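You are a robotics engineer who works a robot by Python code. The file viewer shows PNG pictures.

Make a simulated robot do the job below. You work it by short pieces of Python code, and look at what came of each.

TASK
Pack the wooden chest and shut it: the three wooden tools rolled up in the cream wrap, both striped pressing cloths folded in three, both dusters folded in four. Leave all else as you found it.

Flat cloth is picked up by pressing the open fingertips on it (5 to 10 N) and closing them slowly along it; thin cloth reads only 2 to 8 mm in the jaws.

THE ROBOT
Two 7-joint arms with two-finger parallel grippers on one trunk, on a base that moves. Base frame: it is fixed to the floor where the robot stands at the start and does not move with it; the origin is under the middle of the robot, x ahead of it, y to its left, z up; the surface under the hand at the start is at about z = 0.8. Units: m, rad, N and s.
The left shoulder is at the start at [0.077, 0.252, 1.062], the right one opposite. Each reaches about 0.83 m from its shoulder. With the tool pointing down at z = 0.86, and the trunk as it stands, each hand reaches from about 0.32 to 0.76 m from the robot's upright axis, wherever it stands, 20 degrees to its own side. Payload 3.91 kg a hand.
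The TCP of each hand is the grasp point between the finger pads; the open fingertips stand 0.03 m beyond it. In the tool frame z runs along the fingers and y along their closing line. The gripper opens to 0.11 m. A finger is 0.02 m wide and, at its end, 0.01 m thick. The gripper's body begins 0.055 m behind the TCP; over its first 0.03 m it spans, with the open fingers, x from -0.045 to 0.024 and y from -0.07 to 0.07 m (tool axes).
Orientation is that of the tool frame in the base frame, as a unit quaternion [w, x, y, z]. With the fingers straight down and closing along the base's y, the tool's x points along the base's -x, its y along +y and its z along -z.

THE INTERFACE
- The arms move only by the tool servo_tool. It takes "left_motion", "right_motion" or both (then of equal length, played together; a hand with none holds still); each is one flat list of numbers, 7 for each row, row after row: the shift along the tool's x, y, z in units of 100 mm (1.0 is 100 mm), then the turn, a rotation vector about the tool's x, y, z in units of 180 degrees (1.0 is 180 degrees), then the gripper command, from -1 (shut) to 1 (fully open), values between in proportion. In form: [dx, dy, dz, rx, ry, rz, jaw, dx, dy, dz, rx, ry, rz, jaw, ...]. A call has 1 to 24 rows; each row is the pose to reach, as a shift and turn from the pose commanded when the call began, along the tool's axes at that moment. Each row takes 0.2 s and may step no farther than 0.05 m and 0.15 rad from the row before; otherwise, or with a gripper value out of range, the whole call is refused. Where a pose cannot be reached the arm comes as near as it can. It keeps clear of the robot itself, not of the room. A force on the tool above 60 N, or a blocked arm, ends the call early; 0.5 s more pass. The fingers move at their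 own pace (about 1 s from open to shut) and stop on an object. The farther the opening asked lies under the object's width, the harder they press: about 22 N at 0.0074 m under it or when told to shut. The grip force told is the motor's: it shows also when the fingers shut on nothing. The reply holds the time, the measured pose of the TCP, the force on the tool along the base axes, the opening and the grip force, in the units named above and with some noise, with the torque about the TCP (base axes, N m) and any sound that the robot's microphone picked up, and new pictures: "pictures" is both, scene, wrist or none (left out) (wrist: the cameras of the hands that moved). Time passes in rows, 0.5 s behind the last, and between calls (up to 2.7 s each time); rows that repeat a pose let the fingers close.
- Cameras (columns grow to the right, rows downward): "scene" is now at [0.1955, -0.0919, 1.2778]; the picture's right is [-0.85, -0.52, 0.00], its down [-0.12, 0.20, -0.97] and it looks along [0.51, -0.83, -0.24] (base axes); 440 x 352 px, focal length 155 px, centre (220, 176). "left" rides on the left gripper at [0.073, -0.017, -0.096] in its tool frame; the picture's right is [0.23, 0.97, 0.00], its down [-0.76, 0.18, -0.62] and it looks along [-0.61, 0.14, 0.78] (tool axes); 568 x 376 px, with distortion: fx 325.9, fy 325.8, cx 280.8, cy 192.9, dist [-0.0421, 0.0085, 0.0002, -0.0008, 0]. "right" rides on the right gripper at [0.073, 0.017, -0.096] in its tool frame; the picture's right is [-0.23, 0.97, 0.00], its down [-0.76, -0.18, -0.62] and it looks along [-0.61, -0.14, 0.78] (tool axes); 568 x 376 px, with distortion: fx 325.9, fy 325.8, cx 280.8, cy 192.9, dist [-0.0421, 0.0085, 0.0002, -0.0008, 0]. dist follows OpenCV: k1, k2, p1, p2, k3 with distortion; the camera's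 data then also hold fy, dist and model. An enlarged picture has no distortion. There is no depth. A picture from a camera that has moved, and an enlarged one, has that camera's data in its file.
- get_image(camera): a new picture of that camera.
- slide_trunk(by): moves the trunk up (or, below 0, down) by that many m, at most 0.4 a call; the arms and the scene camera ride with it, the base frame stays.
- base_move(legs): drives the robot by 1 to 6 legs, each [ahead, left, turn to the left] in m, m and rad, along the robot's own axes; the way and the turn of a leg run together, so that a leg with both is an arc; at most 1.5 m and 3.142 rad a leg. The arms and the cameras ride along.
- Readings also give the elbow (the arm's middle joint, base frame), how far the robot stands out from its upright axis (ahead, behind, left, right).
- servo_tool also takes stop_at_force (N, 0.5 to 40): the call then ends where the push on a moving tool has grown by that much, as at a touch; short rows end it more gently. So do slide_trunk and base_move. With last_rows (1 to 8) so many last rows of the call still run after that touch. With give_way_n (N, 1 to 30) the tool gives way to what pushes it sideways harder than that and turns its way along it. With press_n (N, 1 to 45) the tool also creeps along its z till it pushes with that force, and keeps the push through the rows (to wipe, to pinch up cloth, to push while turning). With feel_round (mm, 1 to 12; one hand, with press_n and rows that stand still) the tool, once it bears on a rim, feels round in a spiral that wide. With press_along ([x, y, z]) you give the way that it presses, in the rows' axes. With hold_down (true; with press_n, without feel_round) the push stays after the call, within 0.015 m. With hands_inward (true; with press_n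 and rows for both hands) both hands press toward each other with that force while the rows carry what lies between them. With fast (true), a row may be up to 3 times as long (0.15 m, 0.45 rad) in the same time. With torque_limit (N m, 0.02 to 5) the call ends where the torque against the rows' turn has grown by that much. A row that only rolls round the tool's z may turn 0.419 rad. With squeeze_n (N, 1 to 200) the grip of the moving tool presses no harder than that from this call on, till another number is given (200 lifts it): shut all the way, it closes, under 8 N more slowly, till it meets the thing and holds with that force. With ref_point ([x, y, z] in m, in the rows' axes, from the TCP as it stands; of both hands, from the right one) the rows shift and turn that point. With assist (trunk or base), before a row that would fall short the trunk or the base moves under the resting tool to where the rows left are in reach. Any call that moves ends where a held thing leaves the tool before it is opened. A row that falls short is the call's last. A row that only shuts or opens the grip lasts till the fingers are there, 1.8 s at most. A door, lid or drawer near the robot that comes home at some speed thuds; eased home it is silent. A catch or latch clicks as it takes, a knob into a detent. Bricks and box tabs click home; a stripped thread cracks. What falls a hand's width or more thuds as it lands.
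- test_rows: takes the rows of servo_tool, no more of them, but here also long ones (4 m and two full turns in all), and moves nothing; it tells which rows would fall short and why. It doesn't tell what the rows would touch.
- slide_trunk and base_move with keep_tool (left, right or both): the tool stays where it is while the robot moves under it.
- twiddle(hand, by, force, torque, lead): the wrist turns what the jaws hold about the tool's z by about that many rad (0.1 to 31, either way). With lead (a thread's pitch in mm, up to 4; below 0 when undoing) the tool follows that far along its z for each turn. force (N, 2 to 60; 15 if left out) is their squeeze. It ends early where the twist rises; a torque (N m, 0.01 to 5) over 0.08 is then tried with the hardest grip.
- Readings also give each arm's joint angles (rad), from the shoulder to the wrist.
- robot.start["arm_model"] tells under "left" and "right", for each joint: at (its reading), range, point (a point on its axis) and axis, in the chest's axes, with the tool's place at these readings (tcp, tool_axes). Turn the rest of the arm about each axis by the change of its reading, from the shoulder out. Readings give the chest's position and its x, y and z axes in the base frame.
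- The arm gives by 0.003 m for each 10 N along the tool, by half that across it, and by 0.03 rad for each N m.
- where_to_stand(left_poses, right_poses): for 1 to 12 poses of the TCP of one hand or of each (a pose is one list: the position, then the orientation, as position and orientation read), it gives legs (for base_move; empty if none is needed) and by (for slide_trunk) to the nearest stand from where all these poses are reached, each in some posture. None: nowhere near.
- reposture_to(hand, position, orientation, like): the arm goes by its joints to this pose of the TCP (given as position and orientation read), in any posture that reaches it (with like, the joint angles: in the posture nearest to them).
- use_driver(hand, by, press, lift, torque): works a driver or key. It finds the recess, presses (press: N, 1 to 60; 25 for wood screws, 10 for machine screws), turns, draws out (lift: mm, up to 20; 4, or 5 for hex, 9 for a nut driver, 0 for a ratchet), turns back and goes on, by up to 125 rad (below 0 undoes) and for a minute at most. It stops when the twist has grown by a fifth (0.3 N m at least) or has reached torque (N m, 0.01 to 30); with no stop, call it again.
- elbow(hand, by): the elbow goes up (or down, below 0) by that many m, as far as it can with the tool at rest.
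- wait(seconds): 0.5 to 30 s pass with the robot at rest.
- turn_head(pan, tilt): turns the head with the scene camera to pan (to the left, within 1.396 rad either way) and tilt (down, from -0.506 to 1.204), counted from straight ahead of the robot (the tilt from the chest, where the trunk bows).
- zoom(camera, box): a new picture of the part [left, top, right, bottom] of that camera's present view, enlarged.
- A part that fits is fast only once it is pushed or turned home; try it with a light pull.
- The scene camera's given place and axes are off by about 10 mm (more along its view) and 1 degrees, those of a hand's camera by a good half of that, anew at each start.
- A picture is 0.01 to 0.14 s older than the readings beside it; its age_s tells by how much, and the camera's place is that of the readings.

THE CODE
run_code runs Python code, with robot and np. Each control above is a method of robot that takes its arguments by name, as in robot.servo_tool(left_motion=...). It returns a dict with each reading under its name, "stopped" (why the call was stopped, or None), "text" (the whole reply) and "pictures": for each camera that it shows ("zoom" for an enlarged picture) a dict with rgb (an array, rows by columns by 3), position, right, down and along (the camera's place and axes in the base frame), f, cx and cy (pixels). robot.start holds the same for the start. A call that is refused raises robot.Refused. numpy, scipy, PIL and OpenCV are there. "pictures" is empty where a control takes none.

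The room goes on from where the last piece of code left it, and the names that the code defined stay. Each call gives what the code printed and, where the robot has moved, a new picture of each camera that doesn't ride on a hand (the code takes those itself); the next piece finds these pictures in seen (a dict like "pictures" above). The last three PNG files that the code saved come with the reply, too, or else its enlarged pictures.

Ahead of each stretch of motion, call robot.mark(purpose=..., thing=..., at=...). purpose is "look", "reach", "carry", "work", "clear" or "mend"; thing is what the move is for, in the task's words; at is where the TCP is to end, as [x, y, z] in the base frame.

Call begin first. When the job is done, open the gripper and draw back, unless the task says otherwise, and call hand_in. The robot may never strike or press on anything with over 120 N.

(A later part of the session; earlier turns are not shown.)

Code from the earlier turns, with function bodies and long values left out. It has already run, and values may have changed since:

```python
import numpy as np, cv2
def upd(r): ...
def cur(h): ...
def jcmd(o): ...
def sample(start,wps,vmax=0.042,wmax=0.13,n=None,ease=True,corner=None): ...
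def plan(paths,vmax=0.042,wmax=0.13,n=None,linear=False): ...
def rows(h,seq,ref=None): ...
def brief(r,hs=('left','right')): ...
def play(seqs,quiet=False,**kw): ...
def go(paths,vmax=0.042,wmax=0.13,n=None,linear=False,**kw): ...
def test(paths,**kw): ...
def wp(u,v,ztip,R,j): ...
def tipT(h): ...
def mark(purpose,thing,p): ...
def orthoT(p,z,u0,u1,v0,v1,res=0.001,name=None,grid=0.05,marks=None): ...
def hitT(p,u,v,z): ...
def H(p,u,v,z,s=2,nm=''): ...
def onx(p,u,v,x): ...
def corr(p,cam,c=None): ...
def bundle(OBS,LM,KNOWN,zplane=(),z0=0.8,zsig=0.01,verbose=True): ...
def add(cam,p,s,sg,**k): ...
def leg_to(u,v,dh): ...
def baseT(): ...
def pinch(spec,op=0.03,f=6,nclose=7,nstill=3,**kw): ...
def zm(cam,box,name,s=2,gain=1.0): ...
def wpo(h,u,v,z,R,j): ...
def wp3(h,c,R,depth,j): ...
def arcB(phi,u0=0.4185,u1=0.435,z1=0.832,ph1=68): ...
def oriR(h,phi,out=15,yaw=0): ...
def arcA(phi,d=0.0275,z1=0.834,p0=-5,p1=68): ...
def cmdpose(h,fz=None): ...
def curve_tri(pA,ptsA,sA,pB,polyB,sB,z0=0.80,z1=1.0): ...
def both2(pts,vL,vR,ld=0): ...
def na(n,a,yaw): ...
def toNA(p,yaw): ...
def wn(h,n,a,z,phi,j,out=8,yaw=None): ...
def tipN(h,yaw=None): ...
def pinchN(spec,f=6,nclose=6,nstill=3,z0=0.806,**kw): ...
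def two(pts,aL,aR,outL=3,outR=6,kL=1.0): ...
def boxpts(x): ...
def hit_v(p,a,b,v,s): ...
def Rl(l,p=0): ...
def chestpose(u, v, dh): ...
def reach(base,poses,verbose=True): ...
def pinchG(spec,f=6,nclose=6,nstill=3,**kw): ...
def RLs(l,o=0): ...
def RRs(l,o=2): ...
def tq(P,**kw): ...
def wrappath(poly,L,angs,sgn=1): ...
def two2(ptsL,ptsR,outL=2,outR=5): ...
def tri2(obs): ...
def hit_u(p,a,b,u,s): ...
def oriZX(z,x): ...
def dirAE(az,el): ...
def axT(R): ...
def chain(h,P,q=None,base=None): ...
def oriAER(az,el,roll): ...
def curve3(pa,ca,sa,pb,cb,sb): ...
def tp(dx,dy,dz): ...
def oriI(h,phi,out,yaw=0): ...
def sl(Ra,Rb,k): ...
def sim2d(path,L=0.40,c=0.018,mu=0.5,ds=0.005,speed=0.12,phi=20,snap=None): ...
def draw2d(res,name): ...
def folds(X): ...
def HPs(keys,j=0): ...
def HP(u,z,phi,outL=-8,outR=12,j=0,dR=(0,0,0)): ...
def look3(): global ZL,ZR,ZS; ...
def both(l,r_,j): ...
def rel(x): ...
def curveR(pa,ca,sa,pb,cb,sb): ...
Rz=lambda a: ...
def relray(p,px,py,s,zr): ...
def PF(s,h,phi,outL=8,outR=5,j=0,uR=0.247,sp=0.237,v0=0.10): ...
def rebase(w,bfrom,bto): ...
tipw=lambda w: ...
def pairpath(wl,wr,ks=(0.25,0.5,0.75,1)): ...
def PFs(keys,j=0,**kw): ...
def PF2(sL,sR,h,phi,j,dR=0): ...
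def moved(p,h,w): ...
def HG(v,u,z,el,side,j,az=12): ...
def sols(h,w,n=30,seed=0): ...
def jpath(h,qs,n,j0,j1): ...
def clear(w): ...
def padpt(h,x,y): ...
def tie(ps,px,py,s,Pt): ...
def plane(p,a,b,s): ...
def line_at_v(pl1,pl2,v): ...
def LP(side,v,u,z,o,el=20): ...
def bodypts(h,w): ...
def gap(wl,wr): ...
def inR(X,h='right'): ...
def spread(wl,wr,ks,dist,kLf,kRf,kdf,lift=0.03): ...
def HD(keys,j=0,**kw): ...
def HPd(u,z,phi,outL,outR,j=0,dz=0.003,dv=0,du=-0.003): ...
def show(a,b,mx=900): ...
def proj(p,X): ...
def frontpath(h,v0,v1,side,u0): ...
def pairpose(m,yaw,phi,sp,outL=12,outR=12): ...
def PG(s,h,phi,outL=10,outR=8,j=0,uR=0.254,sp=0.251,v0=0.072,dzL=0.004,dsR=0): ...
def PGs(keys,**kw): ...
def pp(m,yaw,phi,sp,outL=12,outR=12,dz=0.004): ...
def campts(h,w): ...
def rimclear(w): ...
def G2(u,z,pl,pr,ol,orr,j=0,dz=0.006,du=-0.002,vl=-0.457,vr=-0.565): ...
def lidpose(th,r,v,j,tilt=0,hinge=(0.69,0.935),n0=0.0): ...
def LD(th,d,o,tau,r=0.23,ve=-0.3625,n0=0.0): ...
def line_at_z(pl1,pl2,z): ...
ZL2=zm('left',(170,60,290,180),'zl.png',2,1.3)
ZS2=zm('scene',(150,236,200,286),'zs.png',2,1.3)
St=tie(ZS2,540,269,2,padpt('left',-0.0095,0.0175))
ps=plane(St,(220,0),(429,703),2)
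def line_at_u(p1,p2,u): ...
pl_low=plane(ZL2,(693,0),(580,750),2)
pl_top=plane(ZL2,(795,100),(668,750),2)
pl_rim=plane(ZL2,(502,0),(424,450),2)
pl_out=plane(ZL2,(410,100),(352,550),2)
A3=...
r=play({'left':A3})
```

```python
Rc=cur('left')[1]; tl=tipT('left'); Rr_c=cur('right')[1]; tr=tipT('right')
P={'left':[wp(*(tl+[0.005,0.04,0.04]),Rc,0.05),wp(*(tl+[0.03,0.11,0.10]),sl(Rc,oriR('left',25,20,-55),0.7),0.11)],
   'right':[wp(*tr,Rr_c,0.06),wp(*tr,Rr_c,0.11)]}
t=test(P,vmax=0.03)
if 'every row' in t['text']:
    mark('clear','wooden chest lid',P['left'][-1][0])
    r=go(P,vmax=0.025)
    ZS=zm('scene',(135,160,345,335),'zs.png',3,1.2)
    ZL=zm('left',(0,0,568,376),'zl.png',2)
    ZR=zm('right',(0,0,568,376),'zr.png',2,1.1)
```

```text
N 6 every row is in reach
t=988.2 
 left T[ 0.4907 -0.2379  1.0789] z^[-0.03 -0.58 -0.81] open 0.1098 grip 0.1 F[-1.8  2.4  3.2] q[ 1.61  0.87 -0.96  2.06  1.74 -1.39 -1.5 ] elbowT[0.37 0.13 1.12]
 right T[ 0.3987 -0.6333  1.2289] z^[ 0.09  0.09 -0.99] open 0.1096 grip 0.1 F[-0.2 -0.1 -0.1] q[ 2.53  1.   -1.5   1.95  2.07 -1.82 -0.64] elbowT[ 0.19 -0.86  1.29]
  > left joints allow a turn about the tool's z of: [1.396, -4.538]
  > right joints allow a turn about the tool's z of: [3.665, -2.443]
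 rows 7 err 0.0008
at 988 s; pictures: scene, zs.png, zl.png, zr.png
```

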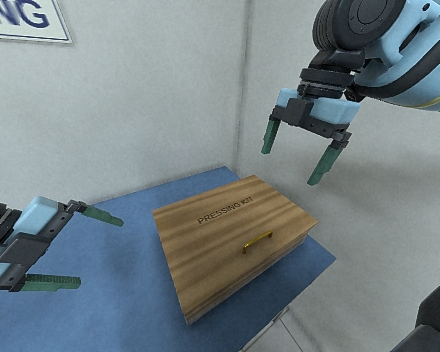

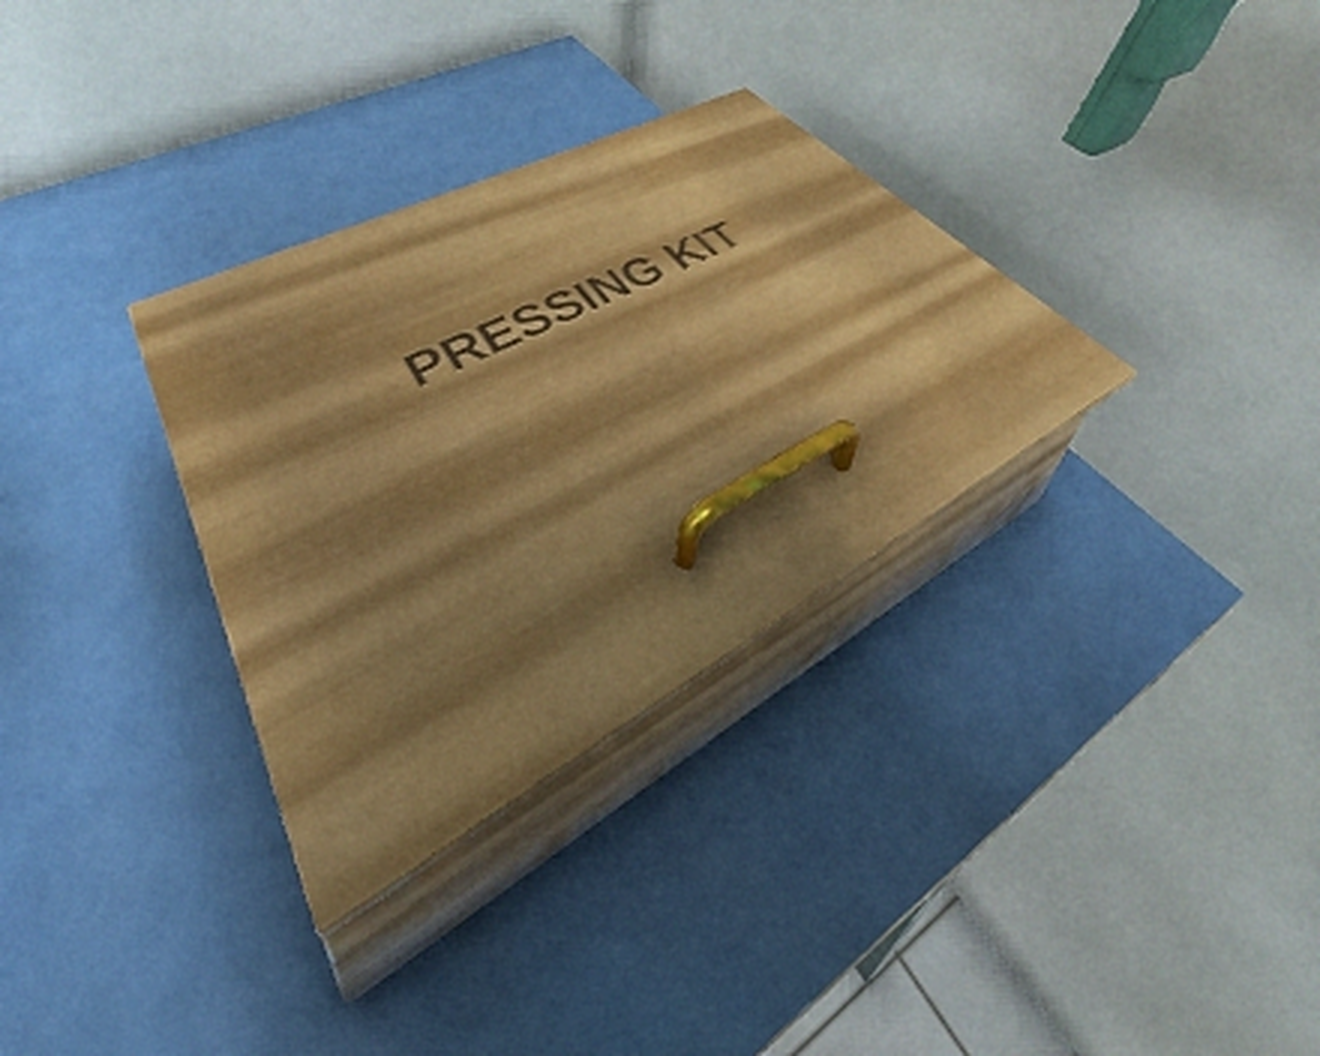

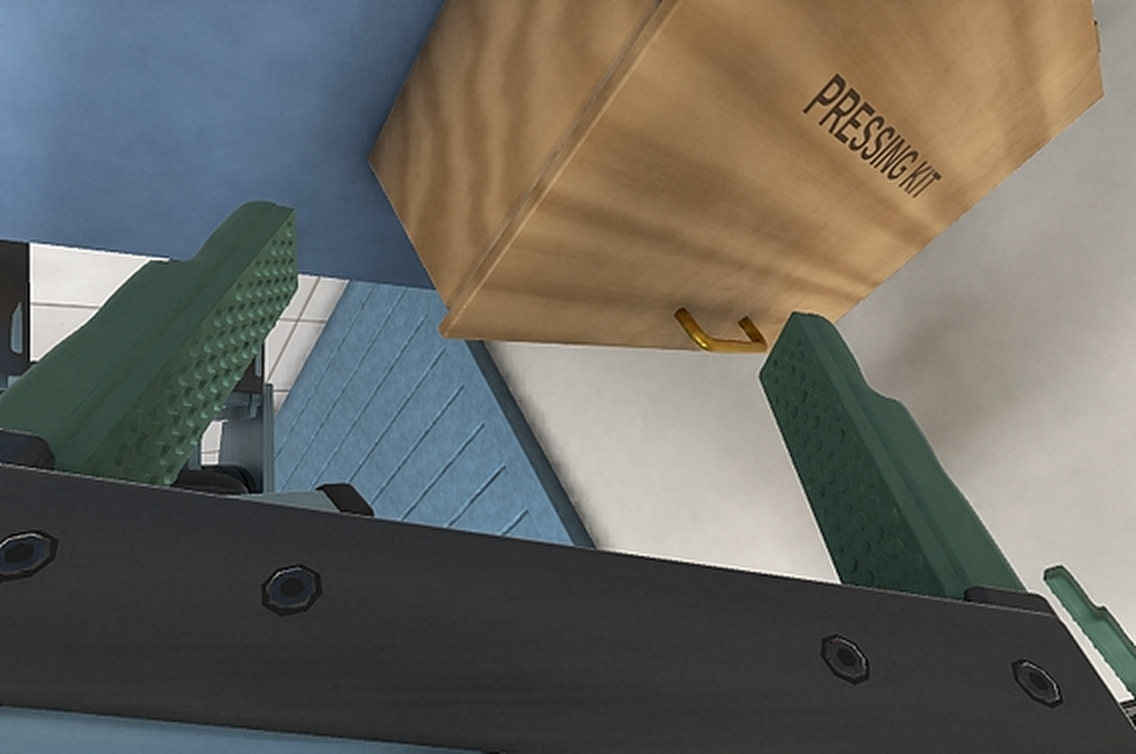

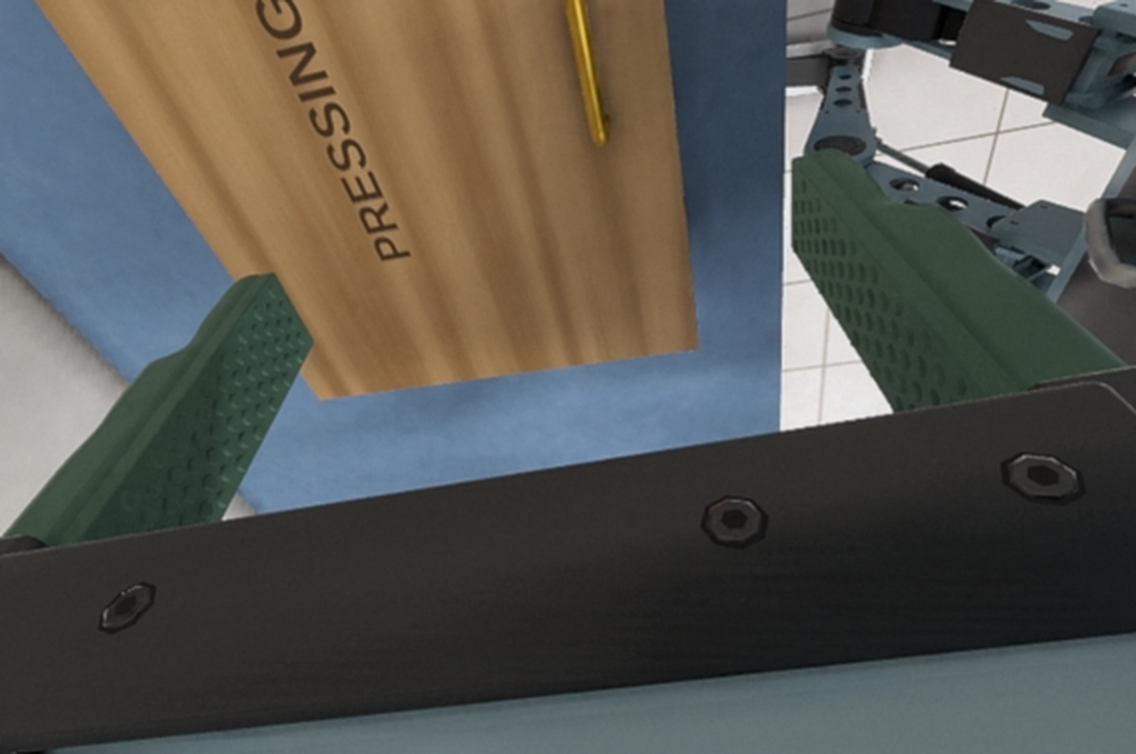

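```python
H(ZS,128,305,0.938,3,'lid FL');H(ZS,748,88,0.938,3,'lid FR');H(ZS,348,1000,0.80,3,'foot NL')
print(tri2([(ZS,320,932,3),(ZL,446,337,2)]),tri2([(ZS,748,88,3),(ZL,1104,95,2)]))
Z=zm('left',(170,0,360,180),'a.png',2,1.2)
```

```text
lid FL [ 0.6875 -0.3583  0.938 ]
lid FR [ 0.6929 -0.8351  0.938 ]
foot NL [ 0.37   -0.3646  0.8   ]
(array([ 0.3562, -0.3632,  0.9384]), [0.0017, 0.0017]) (array([ 0.6908, -0.8344,  0.9365]), [0.0025, 0.0025])
at 988 s; pictures: a.png
```

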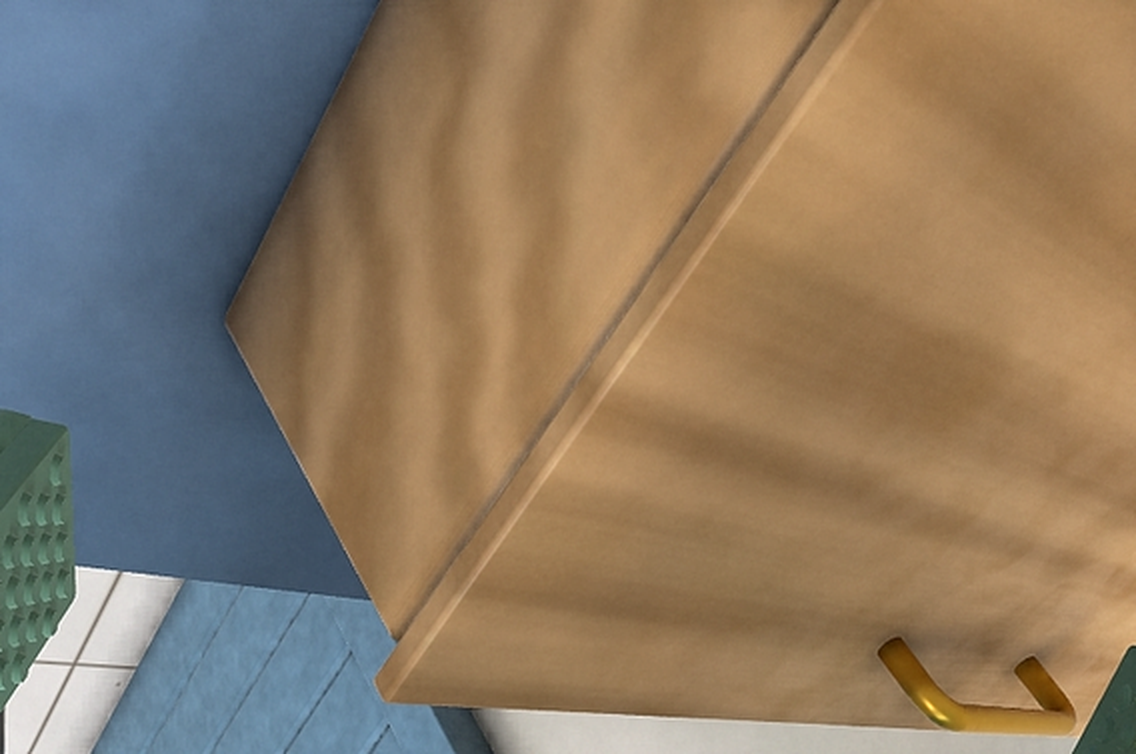

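Request:
hand_in()

```text
Handed in.
```

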